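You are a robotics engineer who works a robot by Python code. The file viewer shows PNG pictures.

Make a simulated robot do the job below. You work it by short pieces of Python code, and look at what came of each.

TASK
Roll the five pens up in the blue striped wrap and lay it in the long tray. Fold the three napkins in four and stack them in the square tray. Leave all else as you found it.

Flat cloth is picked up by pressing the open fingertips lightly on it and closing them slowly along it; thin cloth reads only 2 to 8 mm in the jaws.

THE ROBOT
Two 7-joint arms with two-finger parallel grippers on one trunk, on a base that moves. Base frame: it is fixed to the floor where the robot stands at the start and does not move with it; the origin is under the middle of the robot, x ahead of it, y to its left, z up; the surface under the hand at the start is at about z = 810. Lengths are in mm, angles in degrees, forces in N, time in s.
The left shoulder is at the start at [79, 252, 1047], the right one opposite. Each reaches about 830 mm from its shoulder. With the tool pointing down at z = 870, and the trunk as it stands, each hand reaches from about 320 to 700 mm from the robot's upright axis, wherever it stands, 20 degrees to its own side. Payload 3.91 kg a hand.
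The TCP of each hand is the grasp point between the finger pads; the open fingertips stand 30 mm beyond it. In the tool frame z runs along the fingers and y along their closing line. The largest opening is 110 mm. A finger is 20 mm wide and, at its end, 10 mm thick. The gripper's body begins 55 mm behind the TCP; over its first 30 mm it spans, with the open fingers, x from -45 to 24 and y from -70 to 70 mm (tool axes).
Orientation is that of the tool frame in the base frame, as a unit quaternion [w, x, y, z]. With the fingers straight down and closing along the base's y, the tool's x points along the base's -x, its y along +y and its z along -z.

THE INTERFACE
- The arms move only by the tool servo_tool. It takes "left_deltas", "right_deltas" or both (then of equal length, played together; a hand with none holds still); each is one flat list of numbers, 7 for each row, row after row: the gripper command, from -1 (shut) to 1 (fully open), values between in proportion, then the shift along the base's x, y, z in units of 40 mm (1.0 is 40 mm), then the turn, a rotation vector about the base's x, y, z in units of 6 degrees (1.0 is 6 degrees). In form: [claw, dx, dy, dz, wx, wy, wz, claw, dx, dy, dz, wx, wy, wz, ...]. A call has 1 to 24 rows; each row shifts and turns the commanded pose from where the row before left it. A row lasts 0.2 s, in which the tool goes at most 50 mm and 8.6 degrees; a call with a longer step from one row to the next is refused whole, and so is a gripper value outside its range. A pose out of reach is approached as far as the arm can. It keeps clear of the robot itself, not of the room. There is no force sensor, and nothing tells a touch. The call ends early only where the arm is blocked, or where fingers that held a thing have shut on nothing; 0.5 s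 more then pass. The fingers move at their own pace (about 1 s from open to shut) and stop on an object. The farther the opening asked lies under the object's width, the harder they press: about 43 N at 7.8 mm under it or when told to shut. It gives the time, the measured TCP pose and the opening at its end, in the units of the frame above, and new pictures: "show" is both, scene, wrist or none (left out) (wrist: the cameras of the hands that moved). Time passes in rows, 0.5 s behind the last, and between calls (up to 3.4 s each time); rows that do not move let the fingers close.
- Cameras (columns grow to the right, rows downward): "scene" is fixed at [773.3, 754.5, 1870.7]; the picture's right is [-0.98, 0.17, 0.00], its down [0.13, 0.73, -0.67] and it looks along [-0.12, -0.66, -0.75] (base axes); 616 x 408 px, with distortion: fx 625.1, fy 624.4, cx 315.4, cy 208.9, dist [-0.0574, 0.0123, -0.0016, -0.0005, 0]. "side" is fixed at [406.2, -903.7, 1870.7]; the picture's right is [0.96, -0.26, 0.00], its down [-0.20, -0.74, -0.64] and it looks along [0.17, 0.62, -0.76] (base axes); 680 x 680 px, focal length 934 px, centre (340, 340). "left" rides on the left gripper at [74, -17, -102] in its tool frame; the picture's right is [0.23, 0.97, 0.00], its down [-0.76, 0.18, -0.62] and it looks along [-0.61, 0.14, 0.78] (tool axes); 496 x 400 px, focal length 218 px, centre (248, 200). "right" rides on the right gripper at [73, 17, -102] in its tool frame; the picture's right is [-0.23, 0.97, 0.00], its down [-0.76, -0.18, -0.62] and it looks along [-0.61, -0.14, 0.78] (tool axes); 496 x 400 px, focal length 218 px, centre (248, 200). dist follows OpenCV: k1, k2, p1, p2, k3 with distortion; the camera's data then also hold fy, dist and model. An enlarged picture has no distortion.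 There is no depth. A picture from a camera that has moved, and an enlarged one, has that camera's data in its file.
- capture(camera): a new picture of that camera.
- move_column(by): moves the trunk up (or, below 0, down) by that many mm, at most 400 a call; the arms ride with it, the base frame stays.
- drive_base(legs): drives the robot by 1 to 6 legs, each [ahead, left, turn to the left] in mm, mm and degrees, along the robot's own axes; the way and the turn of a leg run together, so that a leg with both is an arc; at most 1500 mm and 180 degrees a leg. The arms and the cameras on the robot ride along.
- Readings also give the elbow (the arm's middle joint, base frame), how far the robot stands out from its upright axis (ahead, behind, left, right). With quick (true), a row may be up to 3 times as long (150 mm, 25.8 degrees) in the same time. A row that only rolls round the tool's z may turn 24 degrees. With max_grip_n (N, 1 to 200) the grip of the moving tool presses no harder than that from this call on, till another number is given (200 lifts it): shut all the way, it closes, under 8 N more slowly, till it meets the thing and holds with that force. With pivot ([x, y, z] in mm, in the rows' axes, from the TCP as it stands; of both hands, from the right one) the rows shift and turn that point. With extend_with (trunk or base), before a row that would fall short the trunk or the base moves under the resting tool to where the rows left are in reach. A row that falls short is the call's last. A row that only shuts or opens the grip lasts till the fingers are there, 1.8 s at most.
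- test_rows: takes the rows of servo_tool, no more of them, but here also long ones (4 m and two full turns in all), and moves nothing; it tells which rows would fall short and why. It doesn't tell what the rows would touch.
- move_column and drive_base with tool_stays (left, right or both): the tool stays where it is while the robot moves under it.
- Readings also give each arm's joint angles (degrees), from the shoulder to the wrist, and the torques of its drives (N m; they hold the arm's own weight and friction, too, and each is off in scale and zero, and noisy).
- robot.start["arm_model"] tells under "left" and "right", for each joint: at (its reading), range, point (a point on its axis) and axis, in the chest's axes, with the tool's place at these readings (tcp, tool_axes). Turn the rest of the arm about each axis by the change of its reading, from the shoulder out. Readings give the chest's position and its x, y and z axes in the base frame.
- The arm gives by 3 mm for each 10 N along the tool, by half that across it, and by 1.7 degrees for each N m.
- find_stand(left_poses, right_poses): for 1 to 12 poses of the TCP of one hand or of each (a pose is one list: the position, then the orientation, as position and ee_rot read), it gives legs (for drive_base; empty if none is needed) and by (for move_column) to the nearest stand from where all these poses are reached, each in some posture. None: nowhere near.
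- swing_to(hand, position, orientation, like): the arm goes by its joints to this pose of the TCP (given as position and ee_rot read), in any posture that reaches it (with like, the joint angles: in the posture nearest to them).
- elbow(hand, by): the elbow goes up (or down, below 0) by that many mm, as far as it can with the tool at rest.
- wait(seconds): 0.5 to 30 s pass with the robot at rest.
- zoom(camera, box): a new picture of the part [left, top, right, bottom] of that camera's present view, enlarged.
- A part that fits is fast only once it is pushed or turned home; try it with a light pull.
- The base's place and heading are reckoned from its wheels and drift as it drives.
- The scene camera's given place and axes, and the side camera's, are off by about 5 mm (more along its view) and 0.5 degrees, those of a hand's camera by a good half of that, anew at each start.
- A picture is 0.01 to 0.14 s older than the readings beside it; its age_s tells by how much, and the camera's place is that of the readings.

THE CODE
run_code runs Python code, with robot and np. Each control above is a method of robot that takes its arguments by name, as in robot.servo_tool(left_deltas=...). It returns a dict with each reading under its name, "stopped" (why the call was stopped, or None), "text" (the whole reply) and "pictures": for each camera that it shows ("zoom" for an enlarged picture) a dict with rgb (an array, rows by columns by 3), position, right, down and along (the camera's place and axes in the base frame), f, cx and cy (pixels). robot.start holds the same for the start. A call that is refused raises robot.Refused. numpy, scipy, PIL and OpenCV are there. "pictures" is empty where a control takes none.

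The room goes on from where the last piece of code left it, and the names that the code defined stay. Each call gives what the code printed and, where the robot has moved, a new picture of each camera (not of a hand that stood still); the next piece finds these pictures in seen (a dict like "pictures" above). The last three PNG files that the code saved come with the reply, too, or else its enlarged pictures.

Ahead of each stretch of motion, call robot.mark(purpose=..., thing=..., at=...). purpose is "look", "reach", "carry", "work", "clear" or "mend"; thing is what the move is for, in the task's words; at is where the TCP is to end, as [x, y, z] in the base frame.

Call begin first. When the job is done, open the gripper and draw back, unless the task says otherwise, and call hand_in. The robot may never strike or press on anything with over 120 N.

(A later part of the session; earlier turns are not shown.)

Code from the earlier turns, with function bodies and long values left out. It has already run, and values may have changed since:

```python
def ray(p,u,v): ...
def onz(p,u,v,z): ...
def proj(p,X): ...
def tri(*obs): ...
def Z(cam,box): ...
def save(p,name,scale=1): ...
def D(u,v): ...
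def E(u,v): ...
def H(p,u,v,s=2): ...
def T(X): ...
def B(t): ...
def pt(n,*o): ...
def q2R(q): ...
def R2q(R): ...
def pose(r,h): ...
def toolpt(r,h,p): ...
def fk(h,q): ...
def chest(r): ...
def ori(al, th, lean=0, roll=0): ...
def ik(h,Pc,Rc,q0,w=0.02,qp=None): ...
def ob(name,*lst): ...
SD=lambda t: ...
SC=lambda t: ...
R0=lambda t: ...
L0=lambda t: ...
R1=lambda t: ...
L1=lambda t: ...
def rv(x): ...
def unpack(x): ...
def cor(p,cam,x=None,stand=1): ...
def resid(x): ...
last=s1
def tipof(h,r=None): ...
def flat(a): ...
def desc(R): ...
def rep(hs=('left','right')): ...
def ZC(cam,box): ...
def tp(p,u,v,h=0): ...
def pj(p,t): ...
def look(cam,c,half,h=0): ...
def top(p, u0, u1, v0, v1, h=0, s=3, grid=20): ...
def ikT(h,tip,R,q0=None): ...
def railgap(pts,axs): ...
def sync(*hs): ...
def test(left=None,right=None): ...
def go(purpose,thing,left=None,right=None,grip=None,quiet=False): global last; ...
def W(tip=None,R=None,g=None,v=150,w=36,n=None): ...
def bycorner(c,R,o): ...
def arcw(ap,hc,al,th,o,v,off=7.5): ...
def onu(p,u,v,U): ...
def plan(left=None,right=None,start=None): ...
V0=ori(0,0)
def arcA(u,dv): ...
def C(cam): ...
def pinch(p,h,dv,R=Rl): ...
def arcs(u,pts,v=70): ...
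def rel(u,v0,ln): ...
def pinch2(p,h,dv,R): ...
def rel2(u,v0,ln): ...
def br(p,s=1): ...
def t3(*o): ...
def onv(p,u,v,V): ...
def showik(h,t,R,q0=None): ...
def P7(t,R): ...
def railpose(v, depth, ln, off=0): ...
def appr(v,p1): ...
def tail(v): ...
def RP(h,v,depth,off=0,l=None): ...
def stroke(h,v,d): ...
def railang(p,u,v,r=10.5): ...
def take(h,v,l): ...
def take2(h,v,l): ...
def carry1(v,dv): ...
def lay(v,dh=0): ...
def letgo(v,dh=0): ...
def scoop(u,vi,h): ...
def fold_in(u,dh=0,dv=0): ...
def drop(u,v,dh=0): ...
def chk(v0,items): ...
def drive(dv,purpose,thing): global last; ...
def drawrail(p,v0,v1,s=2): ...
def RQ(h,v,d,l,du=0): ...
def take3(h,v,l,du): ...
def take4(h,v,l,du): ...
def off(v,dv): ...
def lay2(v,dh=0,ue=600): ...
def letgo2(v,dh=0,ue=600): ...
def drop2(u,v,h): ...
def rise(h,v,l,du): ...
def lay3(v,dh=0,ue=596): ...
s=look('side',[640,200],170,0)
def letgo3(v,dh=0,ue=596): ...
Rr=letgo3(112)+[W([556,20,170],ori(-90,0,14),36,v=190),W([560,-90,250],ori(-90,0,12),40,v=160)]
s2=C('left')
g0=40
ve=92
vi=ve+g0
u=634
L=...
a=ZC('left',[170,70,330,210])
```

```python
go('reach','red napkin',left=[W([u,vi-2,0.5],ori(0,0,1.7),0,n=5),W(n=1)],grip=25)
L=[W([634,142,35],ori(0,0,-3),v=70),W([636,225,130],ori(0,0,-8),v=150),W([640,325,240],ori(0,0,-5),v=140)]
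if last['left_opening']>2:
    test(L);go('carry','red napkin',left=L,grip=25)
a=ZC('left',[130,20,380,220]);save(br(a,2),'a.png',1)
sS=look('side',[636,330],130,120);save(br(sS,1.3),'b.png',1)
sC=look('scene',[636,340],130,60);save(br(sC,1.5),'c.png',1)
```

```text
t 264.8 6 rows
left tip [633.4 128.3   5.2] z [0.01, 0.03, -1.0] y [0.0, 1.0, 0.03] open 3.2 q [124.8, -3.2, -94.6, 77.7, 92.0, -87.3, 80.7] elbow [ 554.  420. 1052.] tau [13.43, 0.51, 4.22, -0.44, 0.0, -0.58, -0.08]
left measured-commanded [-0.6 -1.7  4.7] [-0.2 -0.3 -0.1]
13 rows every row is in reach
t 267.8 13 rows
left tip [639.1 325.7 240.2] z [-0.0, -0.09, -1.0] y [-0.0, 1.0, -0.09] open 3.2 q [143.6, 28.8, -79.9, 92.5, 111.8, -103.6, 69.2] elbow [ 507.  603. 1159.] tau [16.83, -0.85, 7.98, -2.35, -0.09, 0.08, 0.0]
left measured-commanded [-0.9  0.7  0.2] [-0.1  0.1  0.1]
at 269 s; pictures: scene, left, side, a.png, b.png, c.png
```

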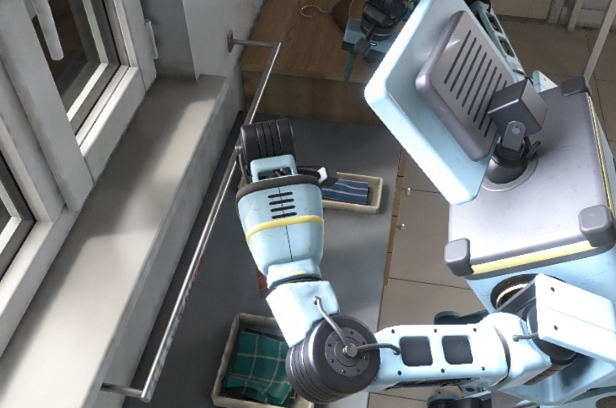

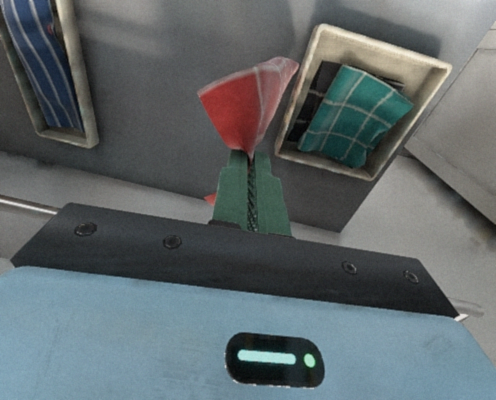

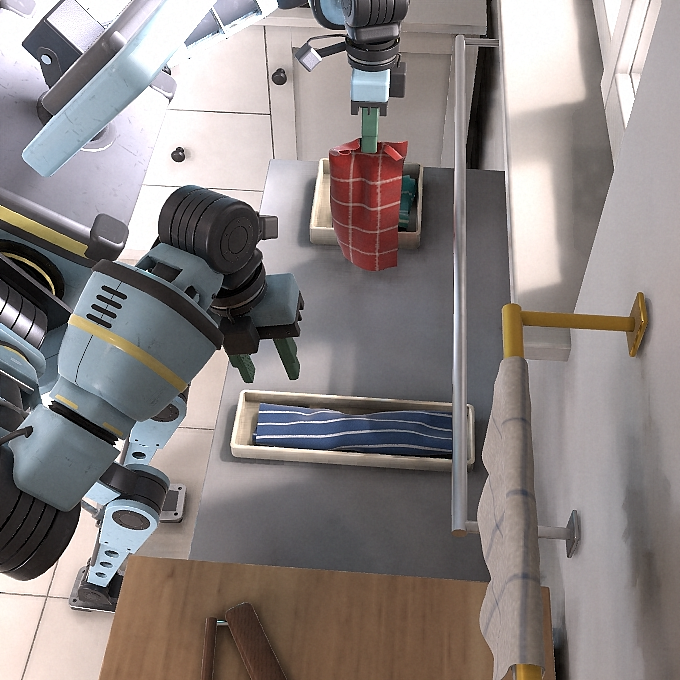

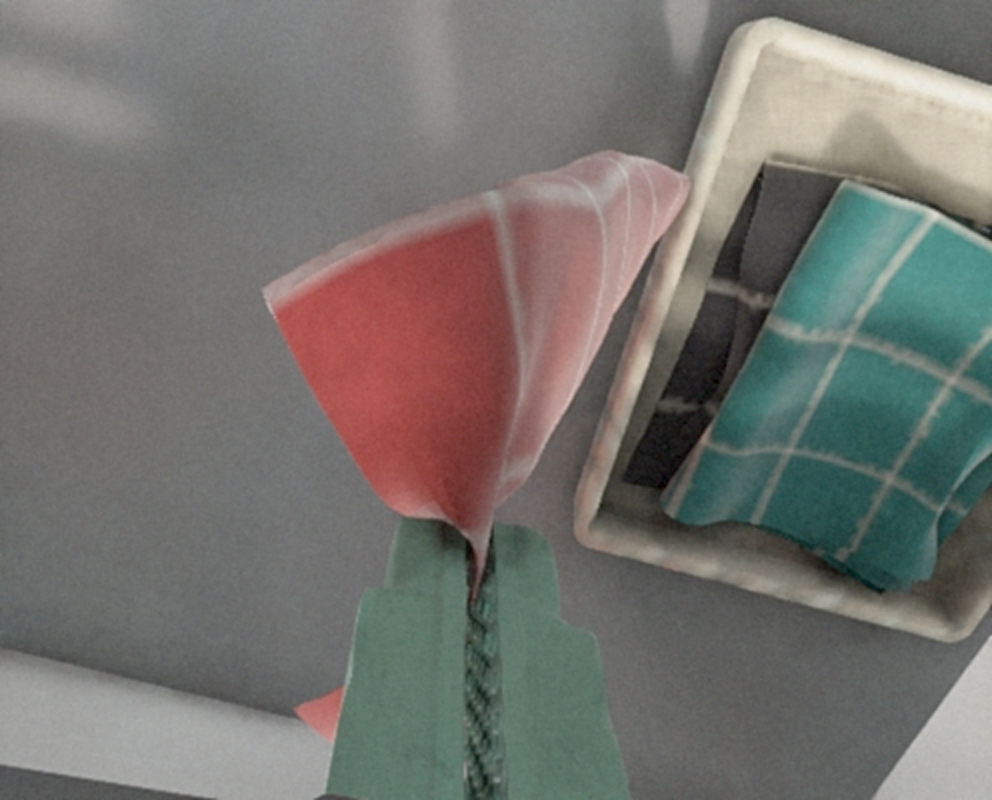

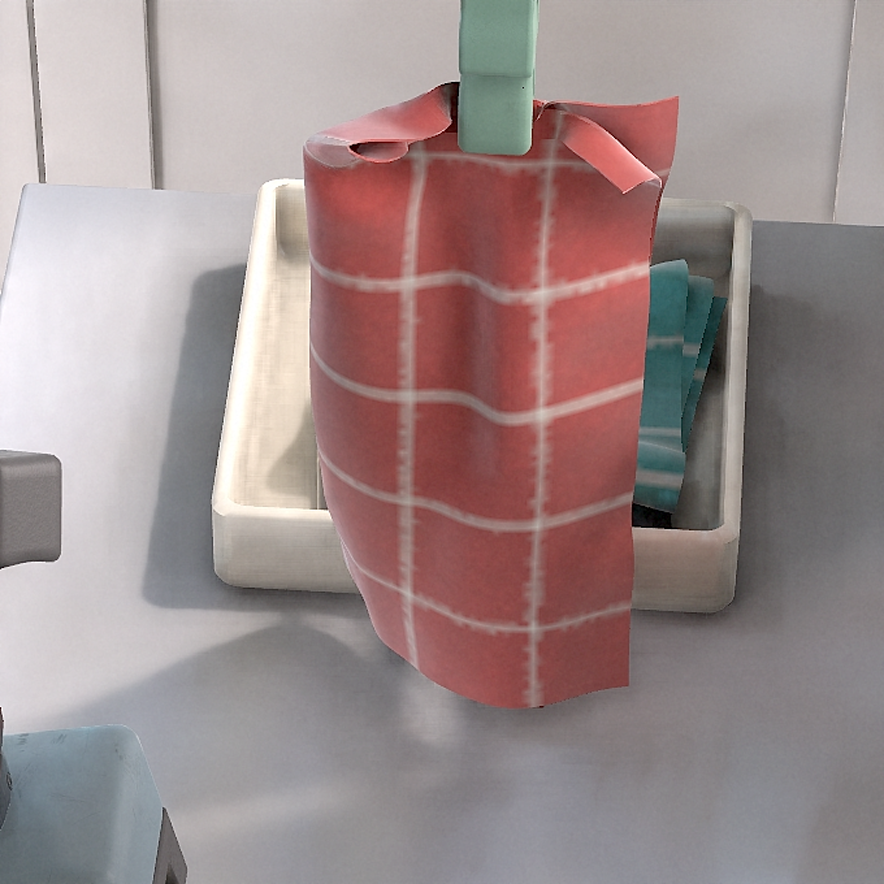

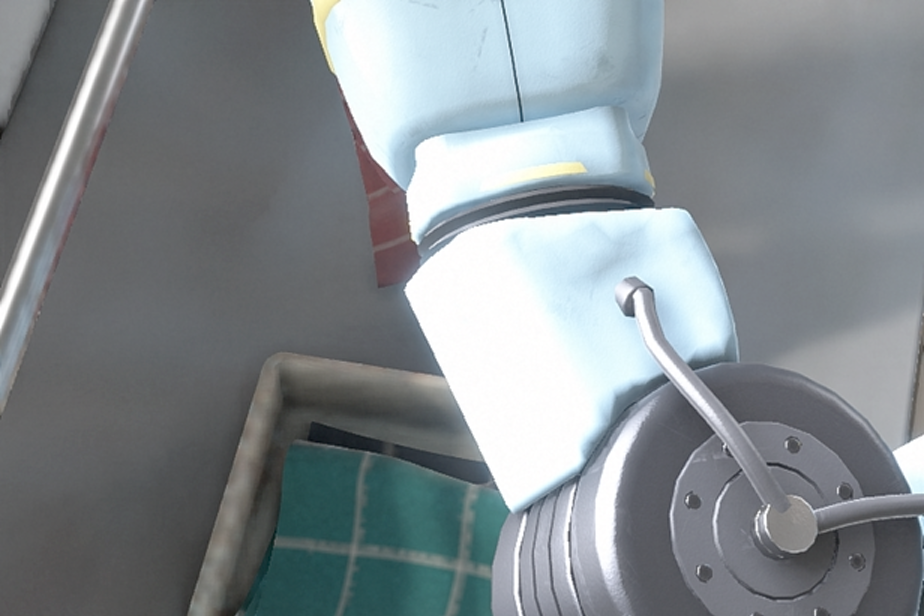

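```python
z1=ZC('scene',[245,255,285,305]);save(br(z1,1.8),'a.png',1)
z2=ZC('side',[330,215,415,280]);save(br(z2,1.4),'b.png',1)
print(t3((sS,629/1.3,686/1.3),(sC,378/1.5,287/1.5)), tp(a,688/2,178/2,25))
```

```text
(array([690. , 321.8,  16.1]), [0.5, 0.5]) [591.4 369.3  25. ]
at 269 s; pictures: a.png, b.png
```

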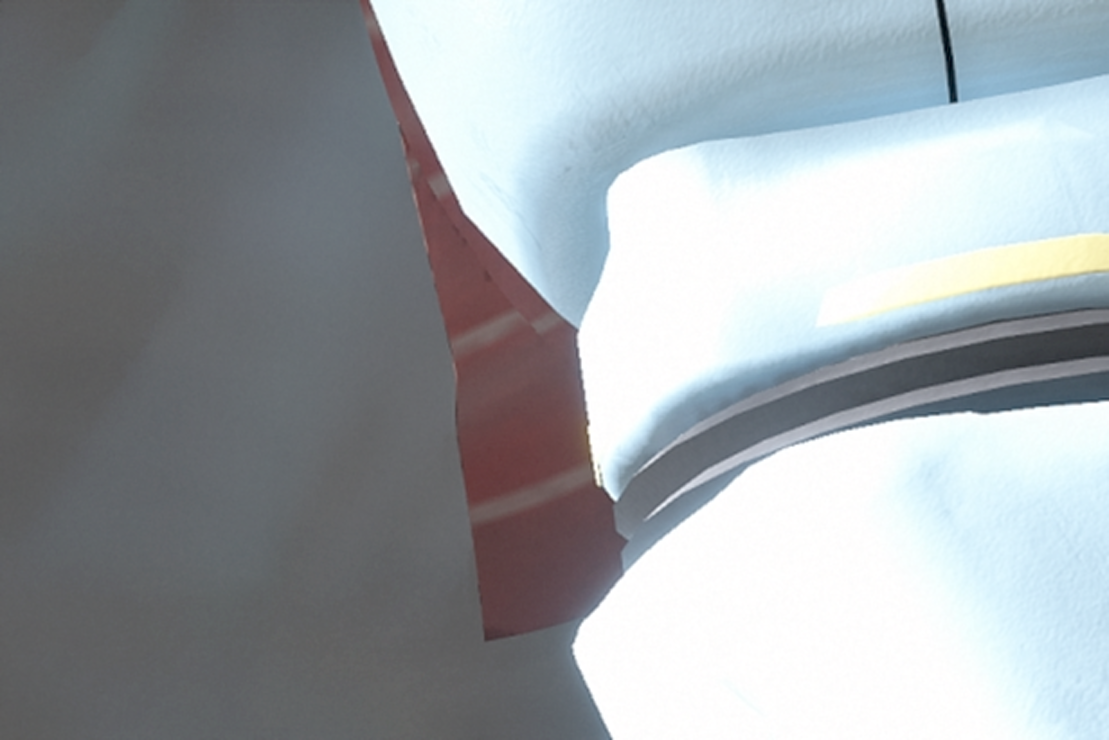

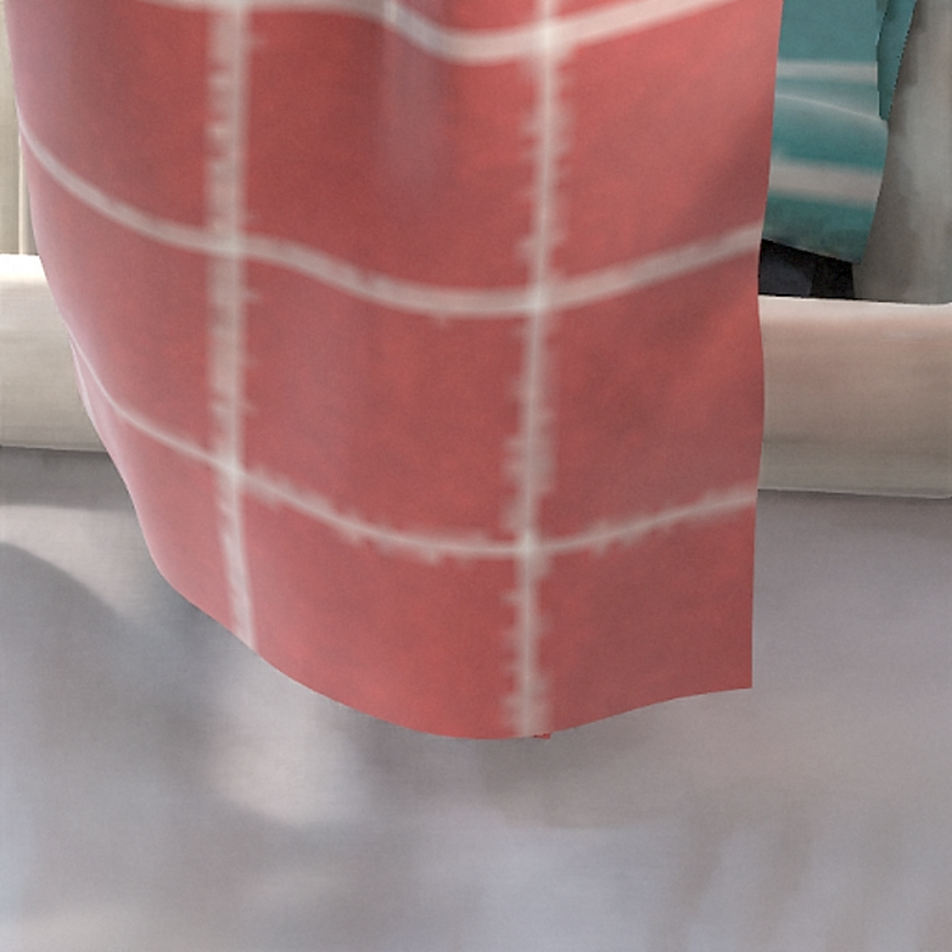

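```python
go('carry','red napkin',left=[W([640,330,285],ori(0,0,-5),v=220)],grip=25)
z1=ZC('scene',[235,225,295,305]);save(br(z1,1.6),'a.png',1)
z2=ZC('side',[315,105,425,265]);save(br(z2,1.4),'b.png',1)
a=ZC('left',[130,20,380,220]);save(br(a,2),'c.png',1)
```

```text
t 270.0 2 rows
left tip [639.2 330.1 284.6] z [-0.0, -0.09, -1.0] y [-0.0, 1.0, -0.09] open 3.2 q [147.1, 27.0, -77.6, 86.8, 113.9, -108.6, 67.5] elbow [ 503.  593. 1178.] tau [17.27, -0.23, 7.31, -2.42, -0.05, 0.12, -0.03]
left measured-commanded [-0.8  0.1 -0.4] [-0.1  0.1  0. ]
at 270 s; pictures: scene, left, side, a.png, b.png, c.png
```

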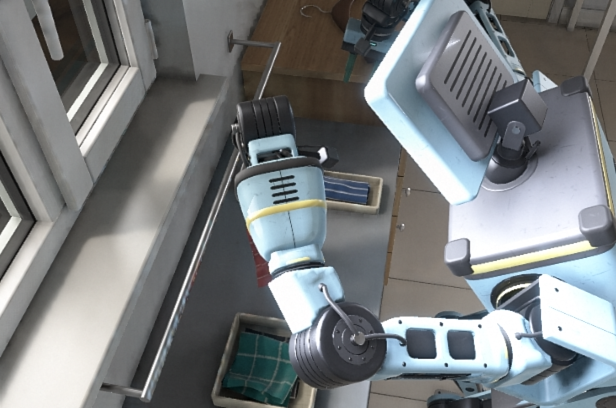

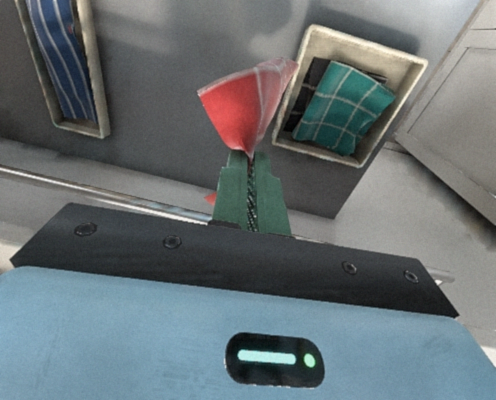

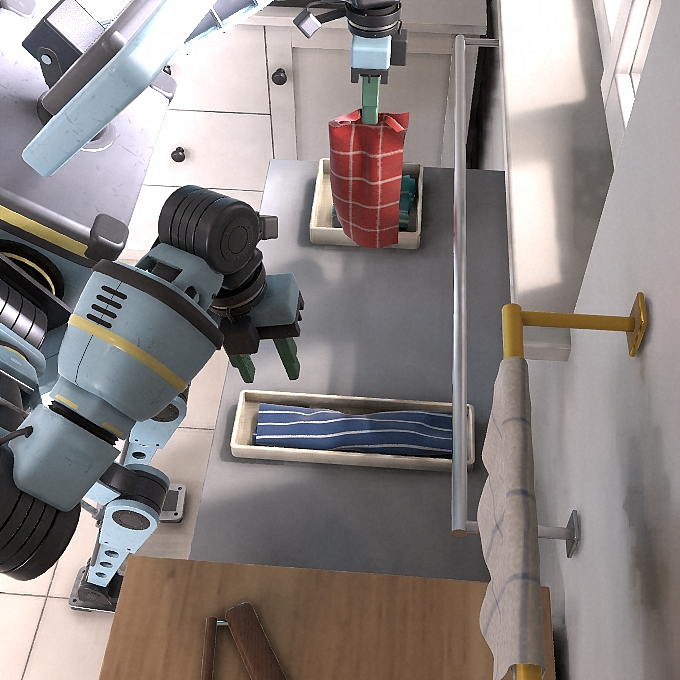

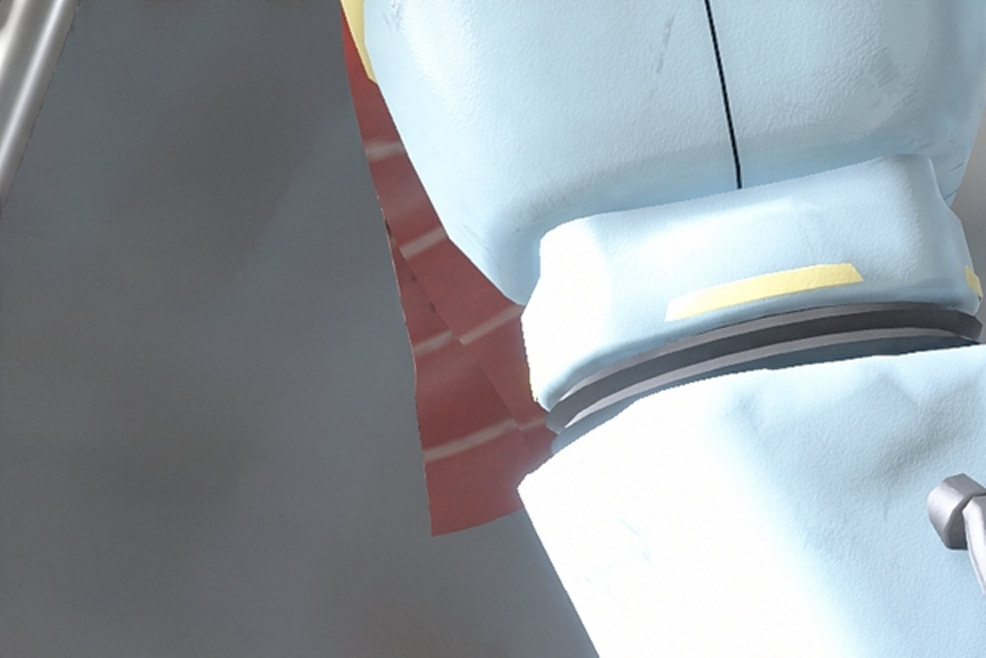

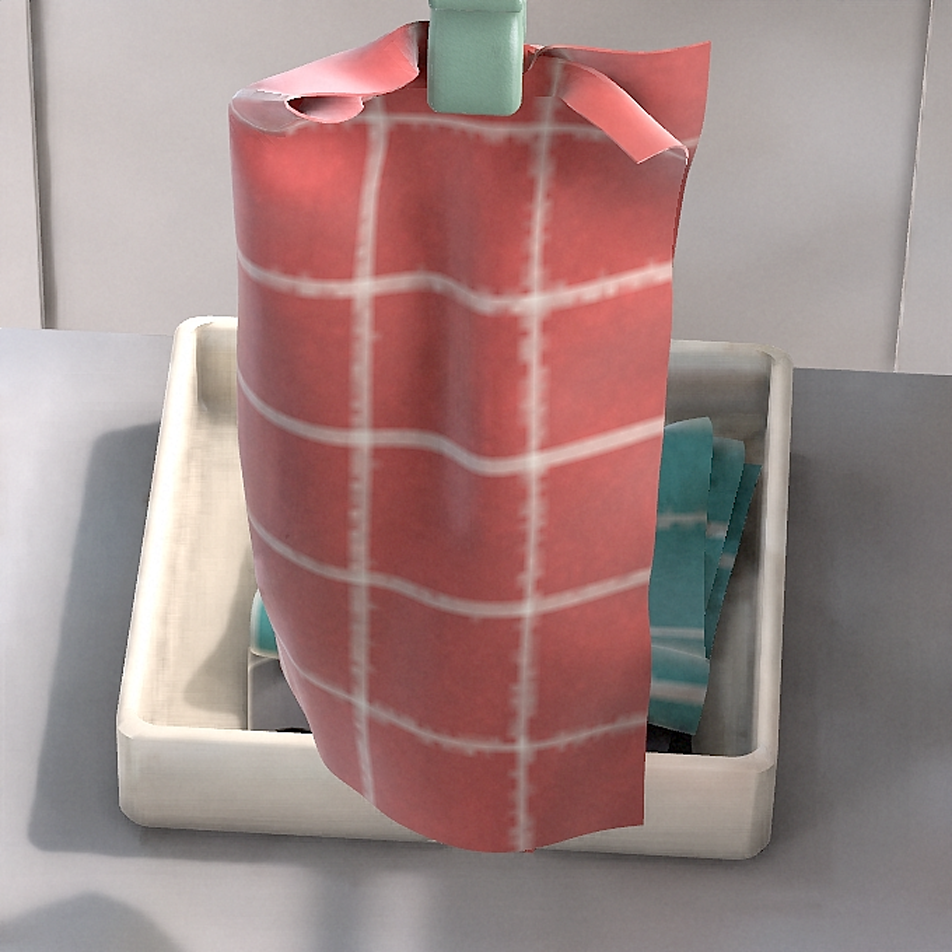

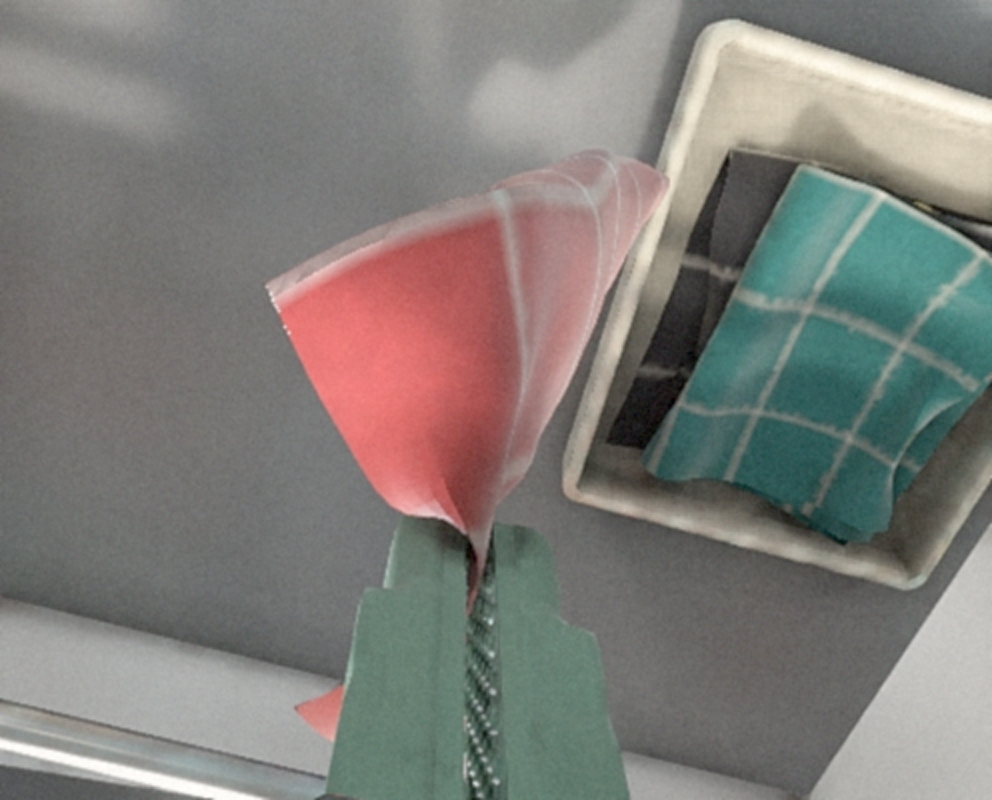

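```python
P=[(636,326,255,-5,90),(634,314,222,-5,110),(632,240,150,-8,150),(630,160,72,-16,150),(630,112,26,-26,90)]
L=[W([u_,a_,h_],ori(0,0,l_),v=s_) for u_,a_,h_,l_,s_ in P]
test(L)
go('mend','red napkin',left=L,grip=25)
s2=look('scene',[640,220],170,0);save(br(dict(rgb=top(s2,540,740,40,380,2,3))),'a.png',1)
s=look('side',[640,200],170,0);save(br(s,1.3),'b.png',1)
```

```text
15 rows every row is in reach
t 273.9 15 rows
left tip [629.6 112.3  26. ] z [-0.0, -0.44, -0.9] y [0.0, 0.9, -0.44] open 3.2 q [118.3, 12.0, -87.6, 93.4, 89.9, -65.9, 80.2] elbow [ 553.  509. 1023.] tau [17.58, 0.36, 8.6, 0.49, -0.05, 0.54, -0.05]
left measured-commanded [-0.4  0.3 -0. ] [-0.1  0.1 -0.2]
at 274 s; pictures: scene, left, side, a.png, b.png
```

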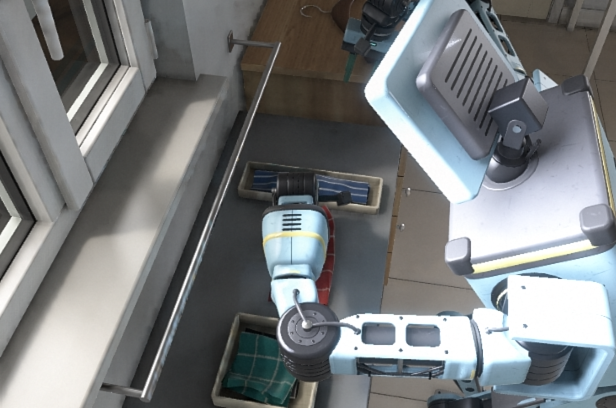

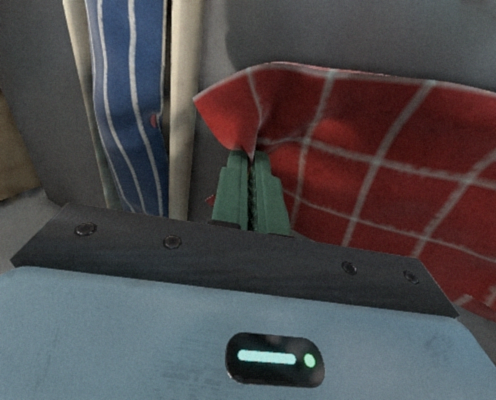

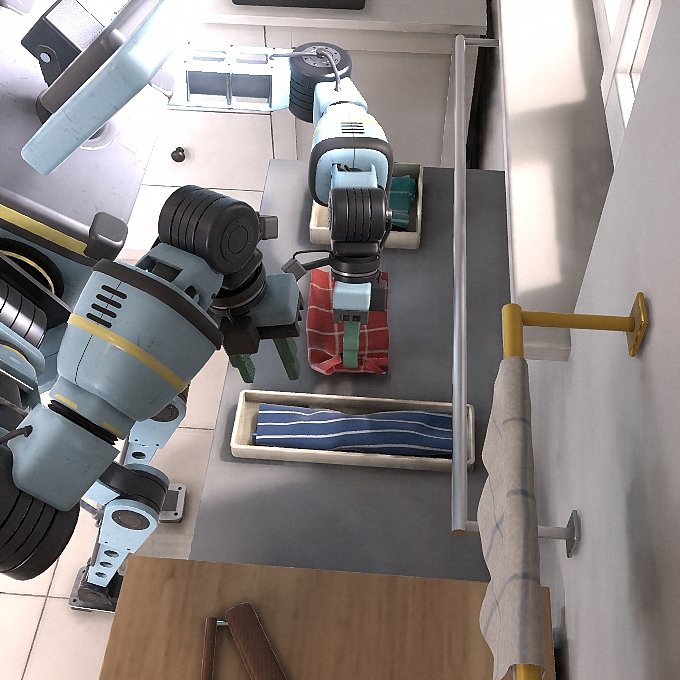

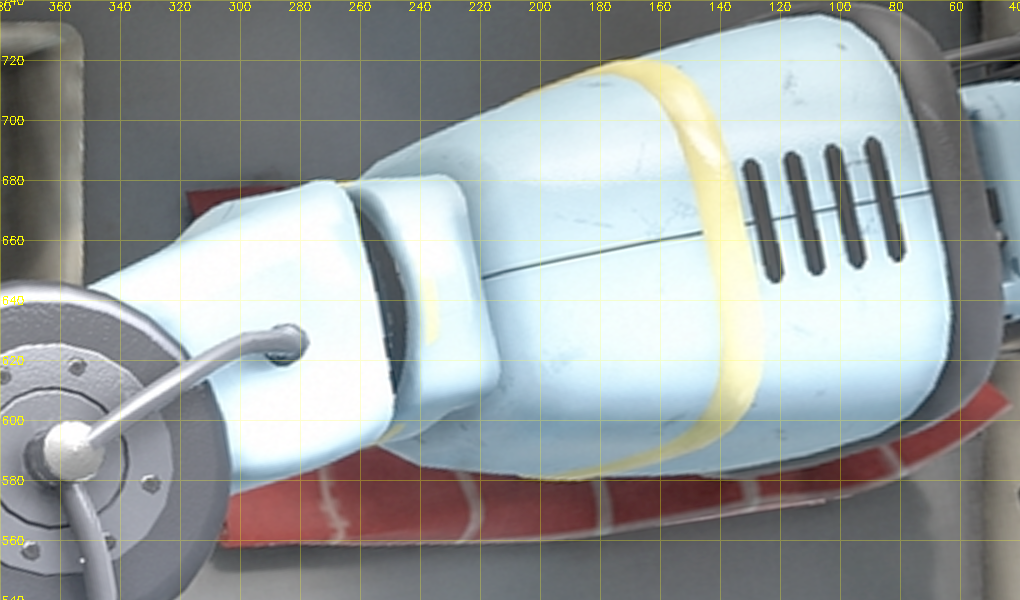

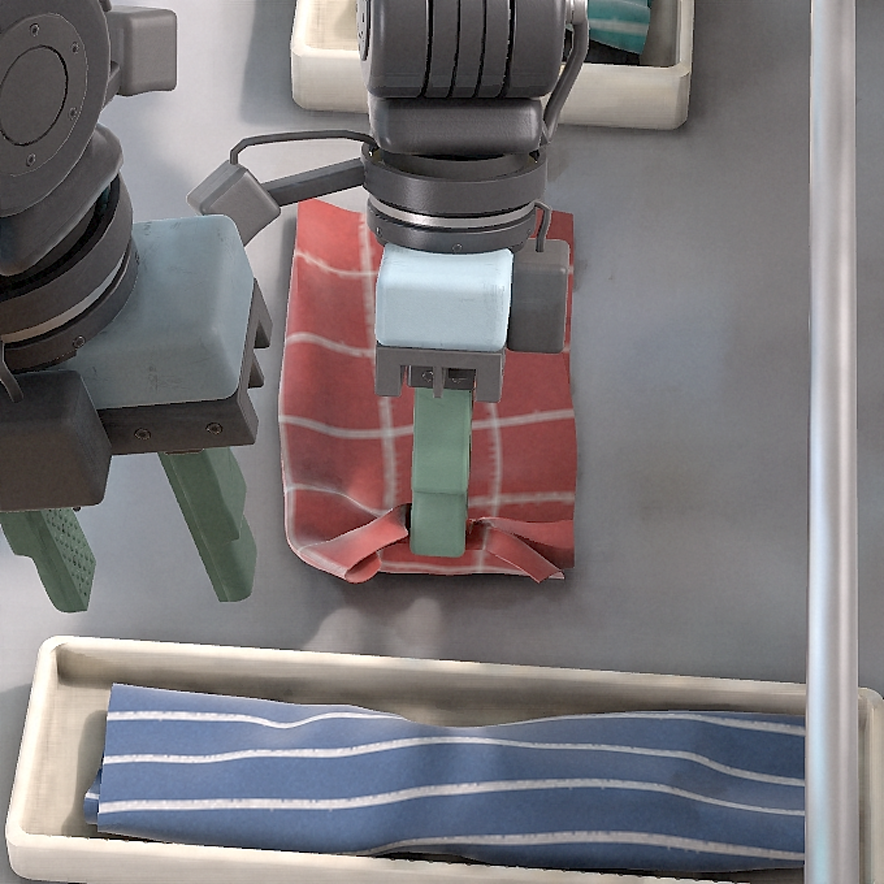

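```python
L=[W([630,100,26],ori(0,0,-26),v=50),W([630,89,32],ori(0,0,-26),26,n=3),W([630,83,34],ori(0,0,-24),26,v=40),W([628,92,80],ori(0,0,-14),26,v=130),W([632,230,85],ori(0,0,-4),26,v=190),W([640,315,55],V0,26,v=150)]
test(L)
go('mend','red napkin',left=L,grip=25)
s2=C('left');save(br(dict(rgb=top(s2,530,720,220,380,1.5,5,10))),'a.png',1)
s=look('side',[640,200],170,0);save(top(s,520,740,40,380,2,3),'b.png',1)
a=ZC('left',[130,10,330,210]);save(br(a,2),'c.png',1)
```

```text
14 rows every row is in reach
t 277.2 14 rows
left tip [639.7 315.8  55. ] z [-0.0, -0.0, -1.0] y [0.0, 1.0, -0.0] open 26.4 q [129.9, 28.9, -92.7, 103.1, 96.2, -89.3, 73.8] elbow [ 527.  603. 1082.] tau [16.62, -0.51, 7.97, -1.05, -0.06, -0.04, 0.01]
left measured-commanded [-0.3  0.8  0. ] [-0.2  0.2 -0.2]
at 277 s; pictures: scene, left, side, a.png, b.png, c.png
```

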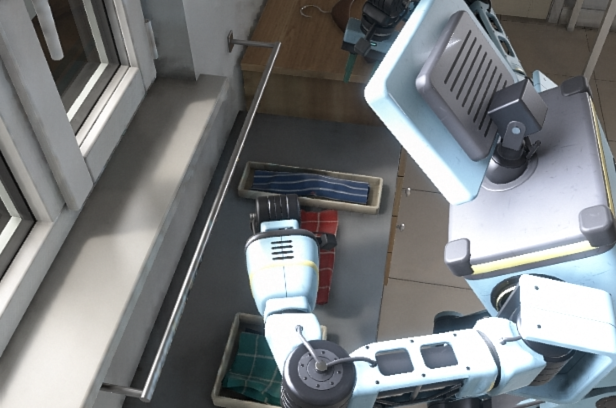

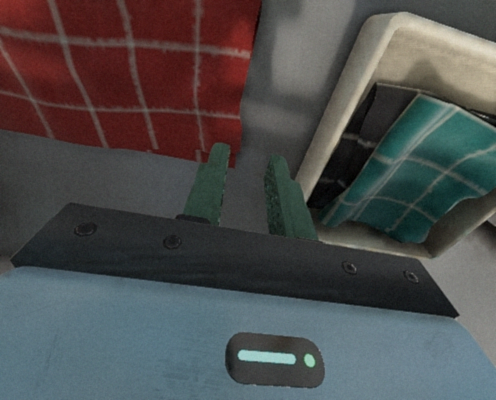

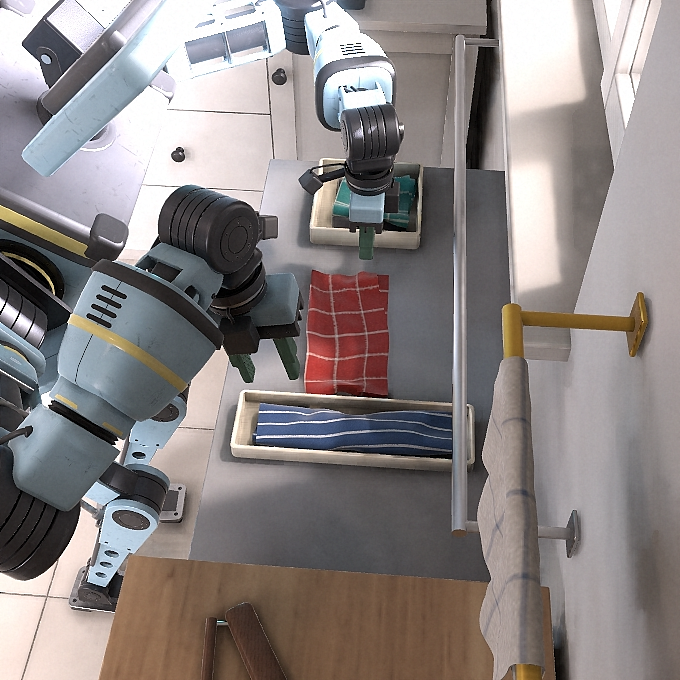

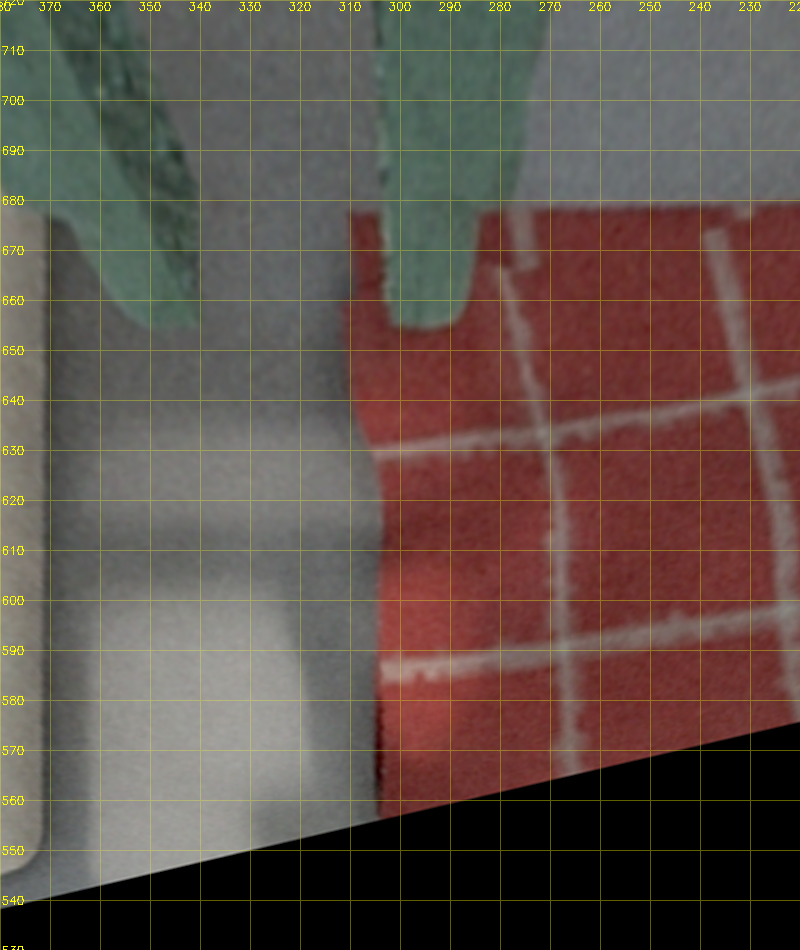

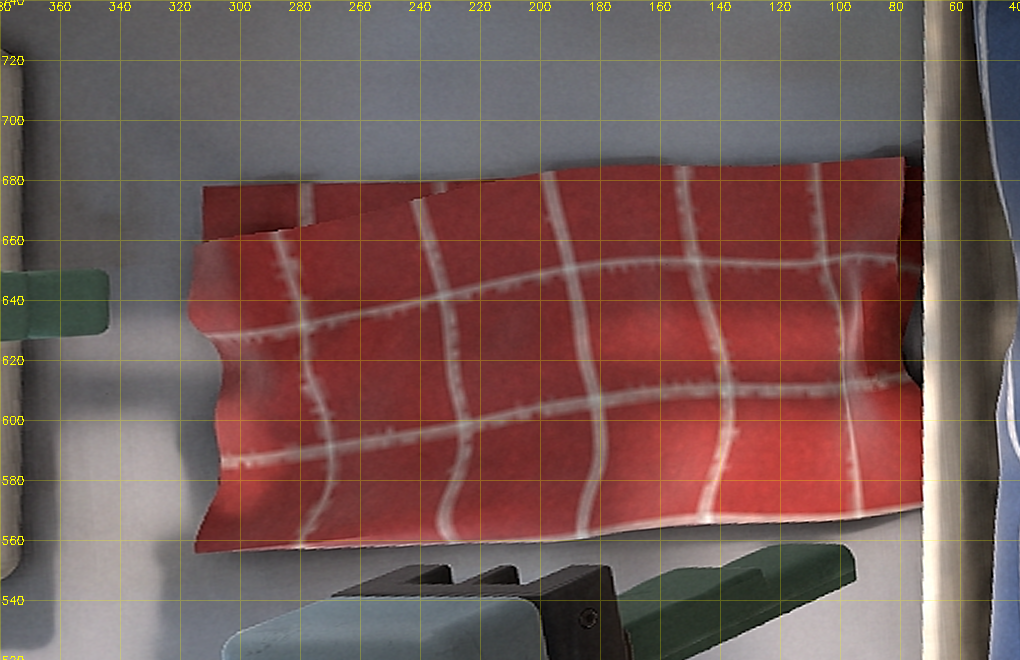

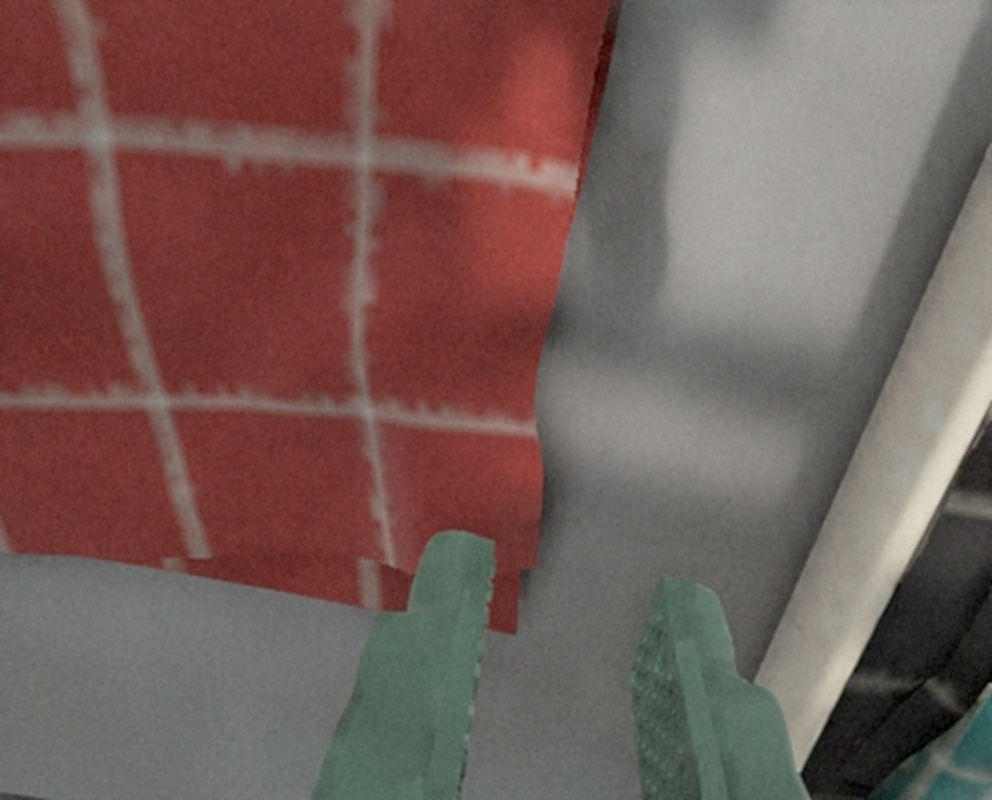

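```python
L=[W([642,313,14],V0,26,v=100),W([642,313,3.8],V0,26,v=30),W(n=0.5),W([660,314,3.8],V0,26,v=30),W([660,316,45],V0,26,v=100)]
go('mend','red napkin',left=L,grip=25)
s2=C('left');save(br(dict(rgb=top(s2,530,720,220,380,1.5,5,10))),'a.png',1)
s=look('side',[640,200],170,0);save(top(s,520,740,40,380,2,3),'b.png',1)
```

```text
t 279.5 10 rows
left tip [659.1 316.4  45.1] z [-0.0, -0.0, -1.0] y [0.0, 1.0, -0.0] open 26.4 q [128.7, 27.8, -93.1, 98.7, 95.0, -88.8, 70.6] elbow [ 530.  597. 1075.] tau [17.55, 0.45, 8.66, -0.46, 0.02, -0.08, -0.02]
left measured-commanded [-0.9  0.4  0.1] [-0.2  0.2 -0.2]
at 279 s; pictures: scene, left, side, a.png, b.png
```

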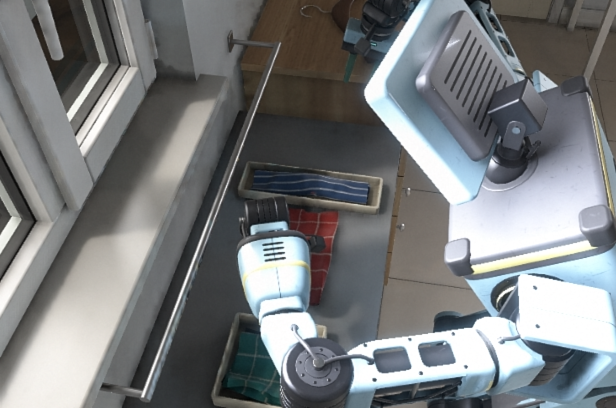

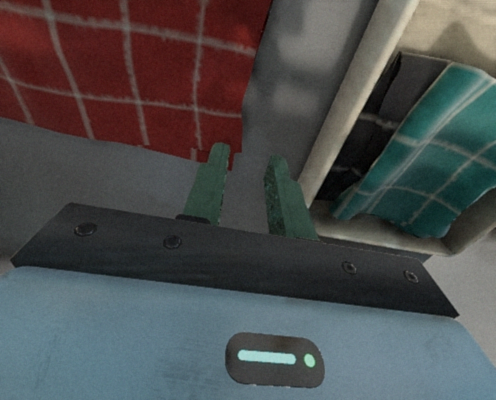

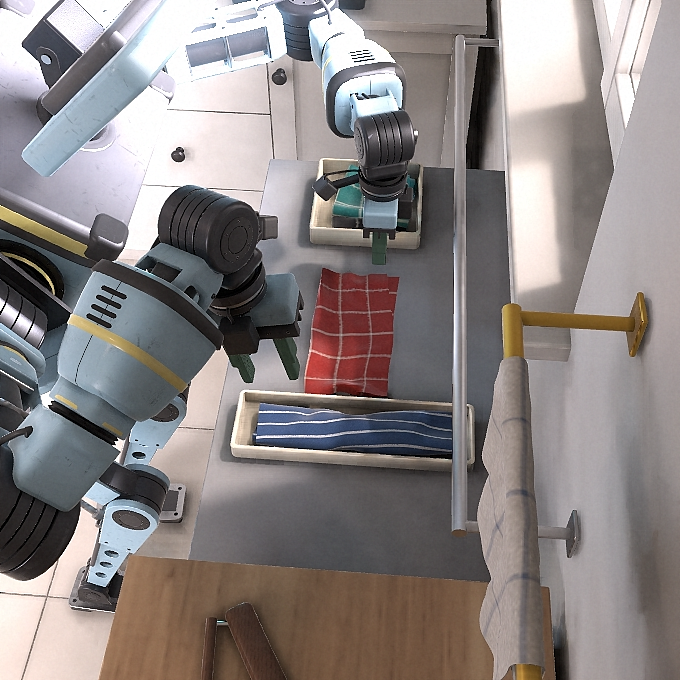

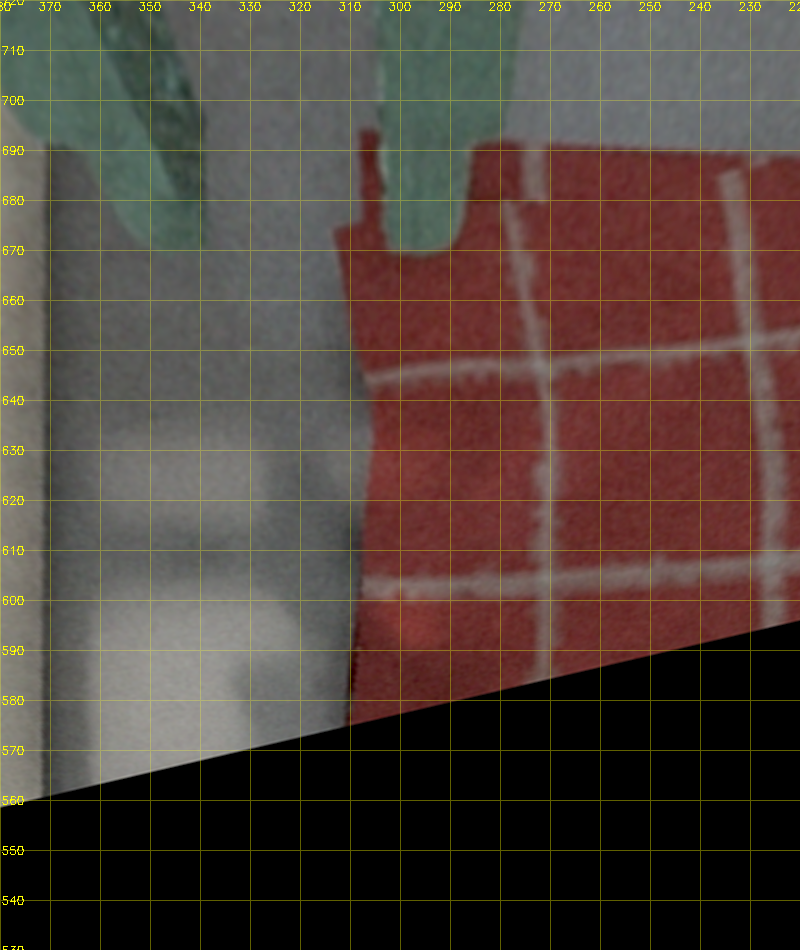

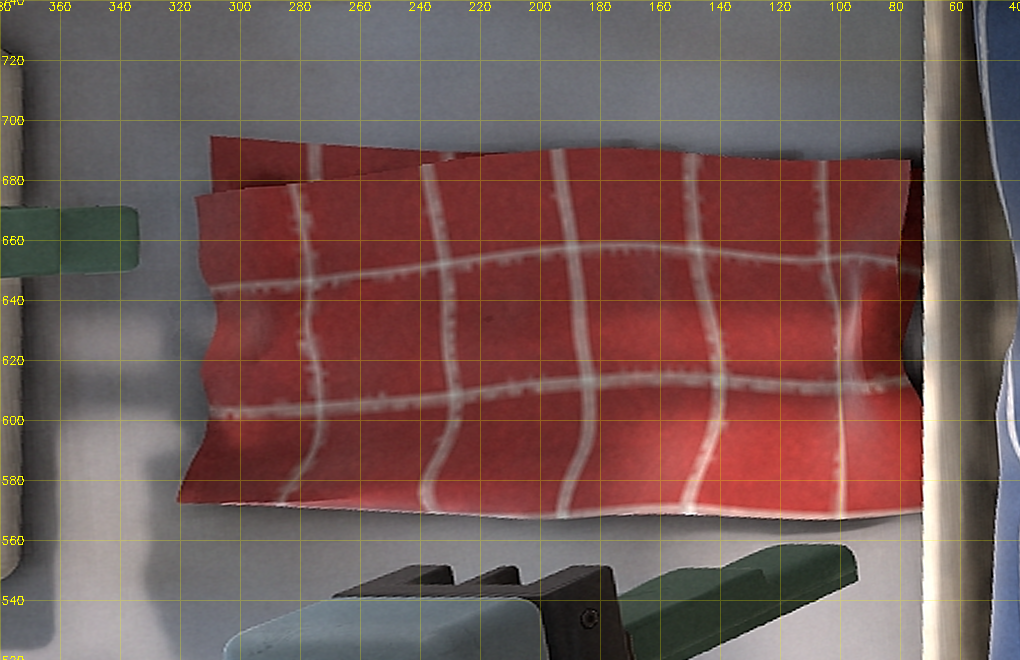

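```python
go('reach','red napkin',left=[W([640,200,62],V0,38,v=180),W([627,100,48],V0,38,v=150)],grip=25)
s2=C('left');save(br(dict(rgb=top(s2,540,710,30,190,1.5,5,10))),'a.png',1)
a=ZC('left',[130,10,330,210]);save(br(a,2),'c.png',1)
```

```text
t 281.4 7 rows
left tip [626.7 100.3  47.8] z [0.0, 0.0, -1.0] y [0.0, 1.0, 0.0] open 36.2 q [129.9, -6.8, -92.6, 74.6, 96.9, -88.5, 81.1] elbow [ 549.  399. 1078.] tau [16.75, 1.63, 7.91, -0.43, -0.02, 0.1, -0.05]
left measured-commanded [-0.3  0.3 -0.2] [ 0.  -0.2 -0.1]
at 281 s; pictures: scene, left, side, a.png, c.png
```

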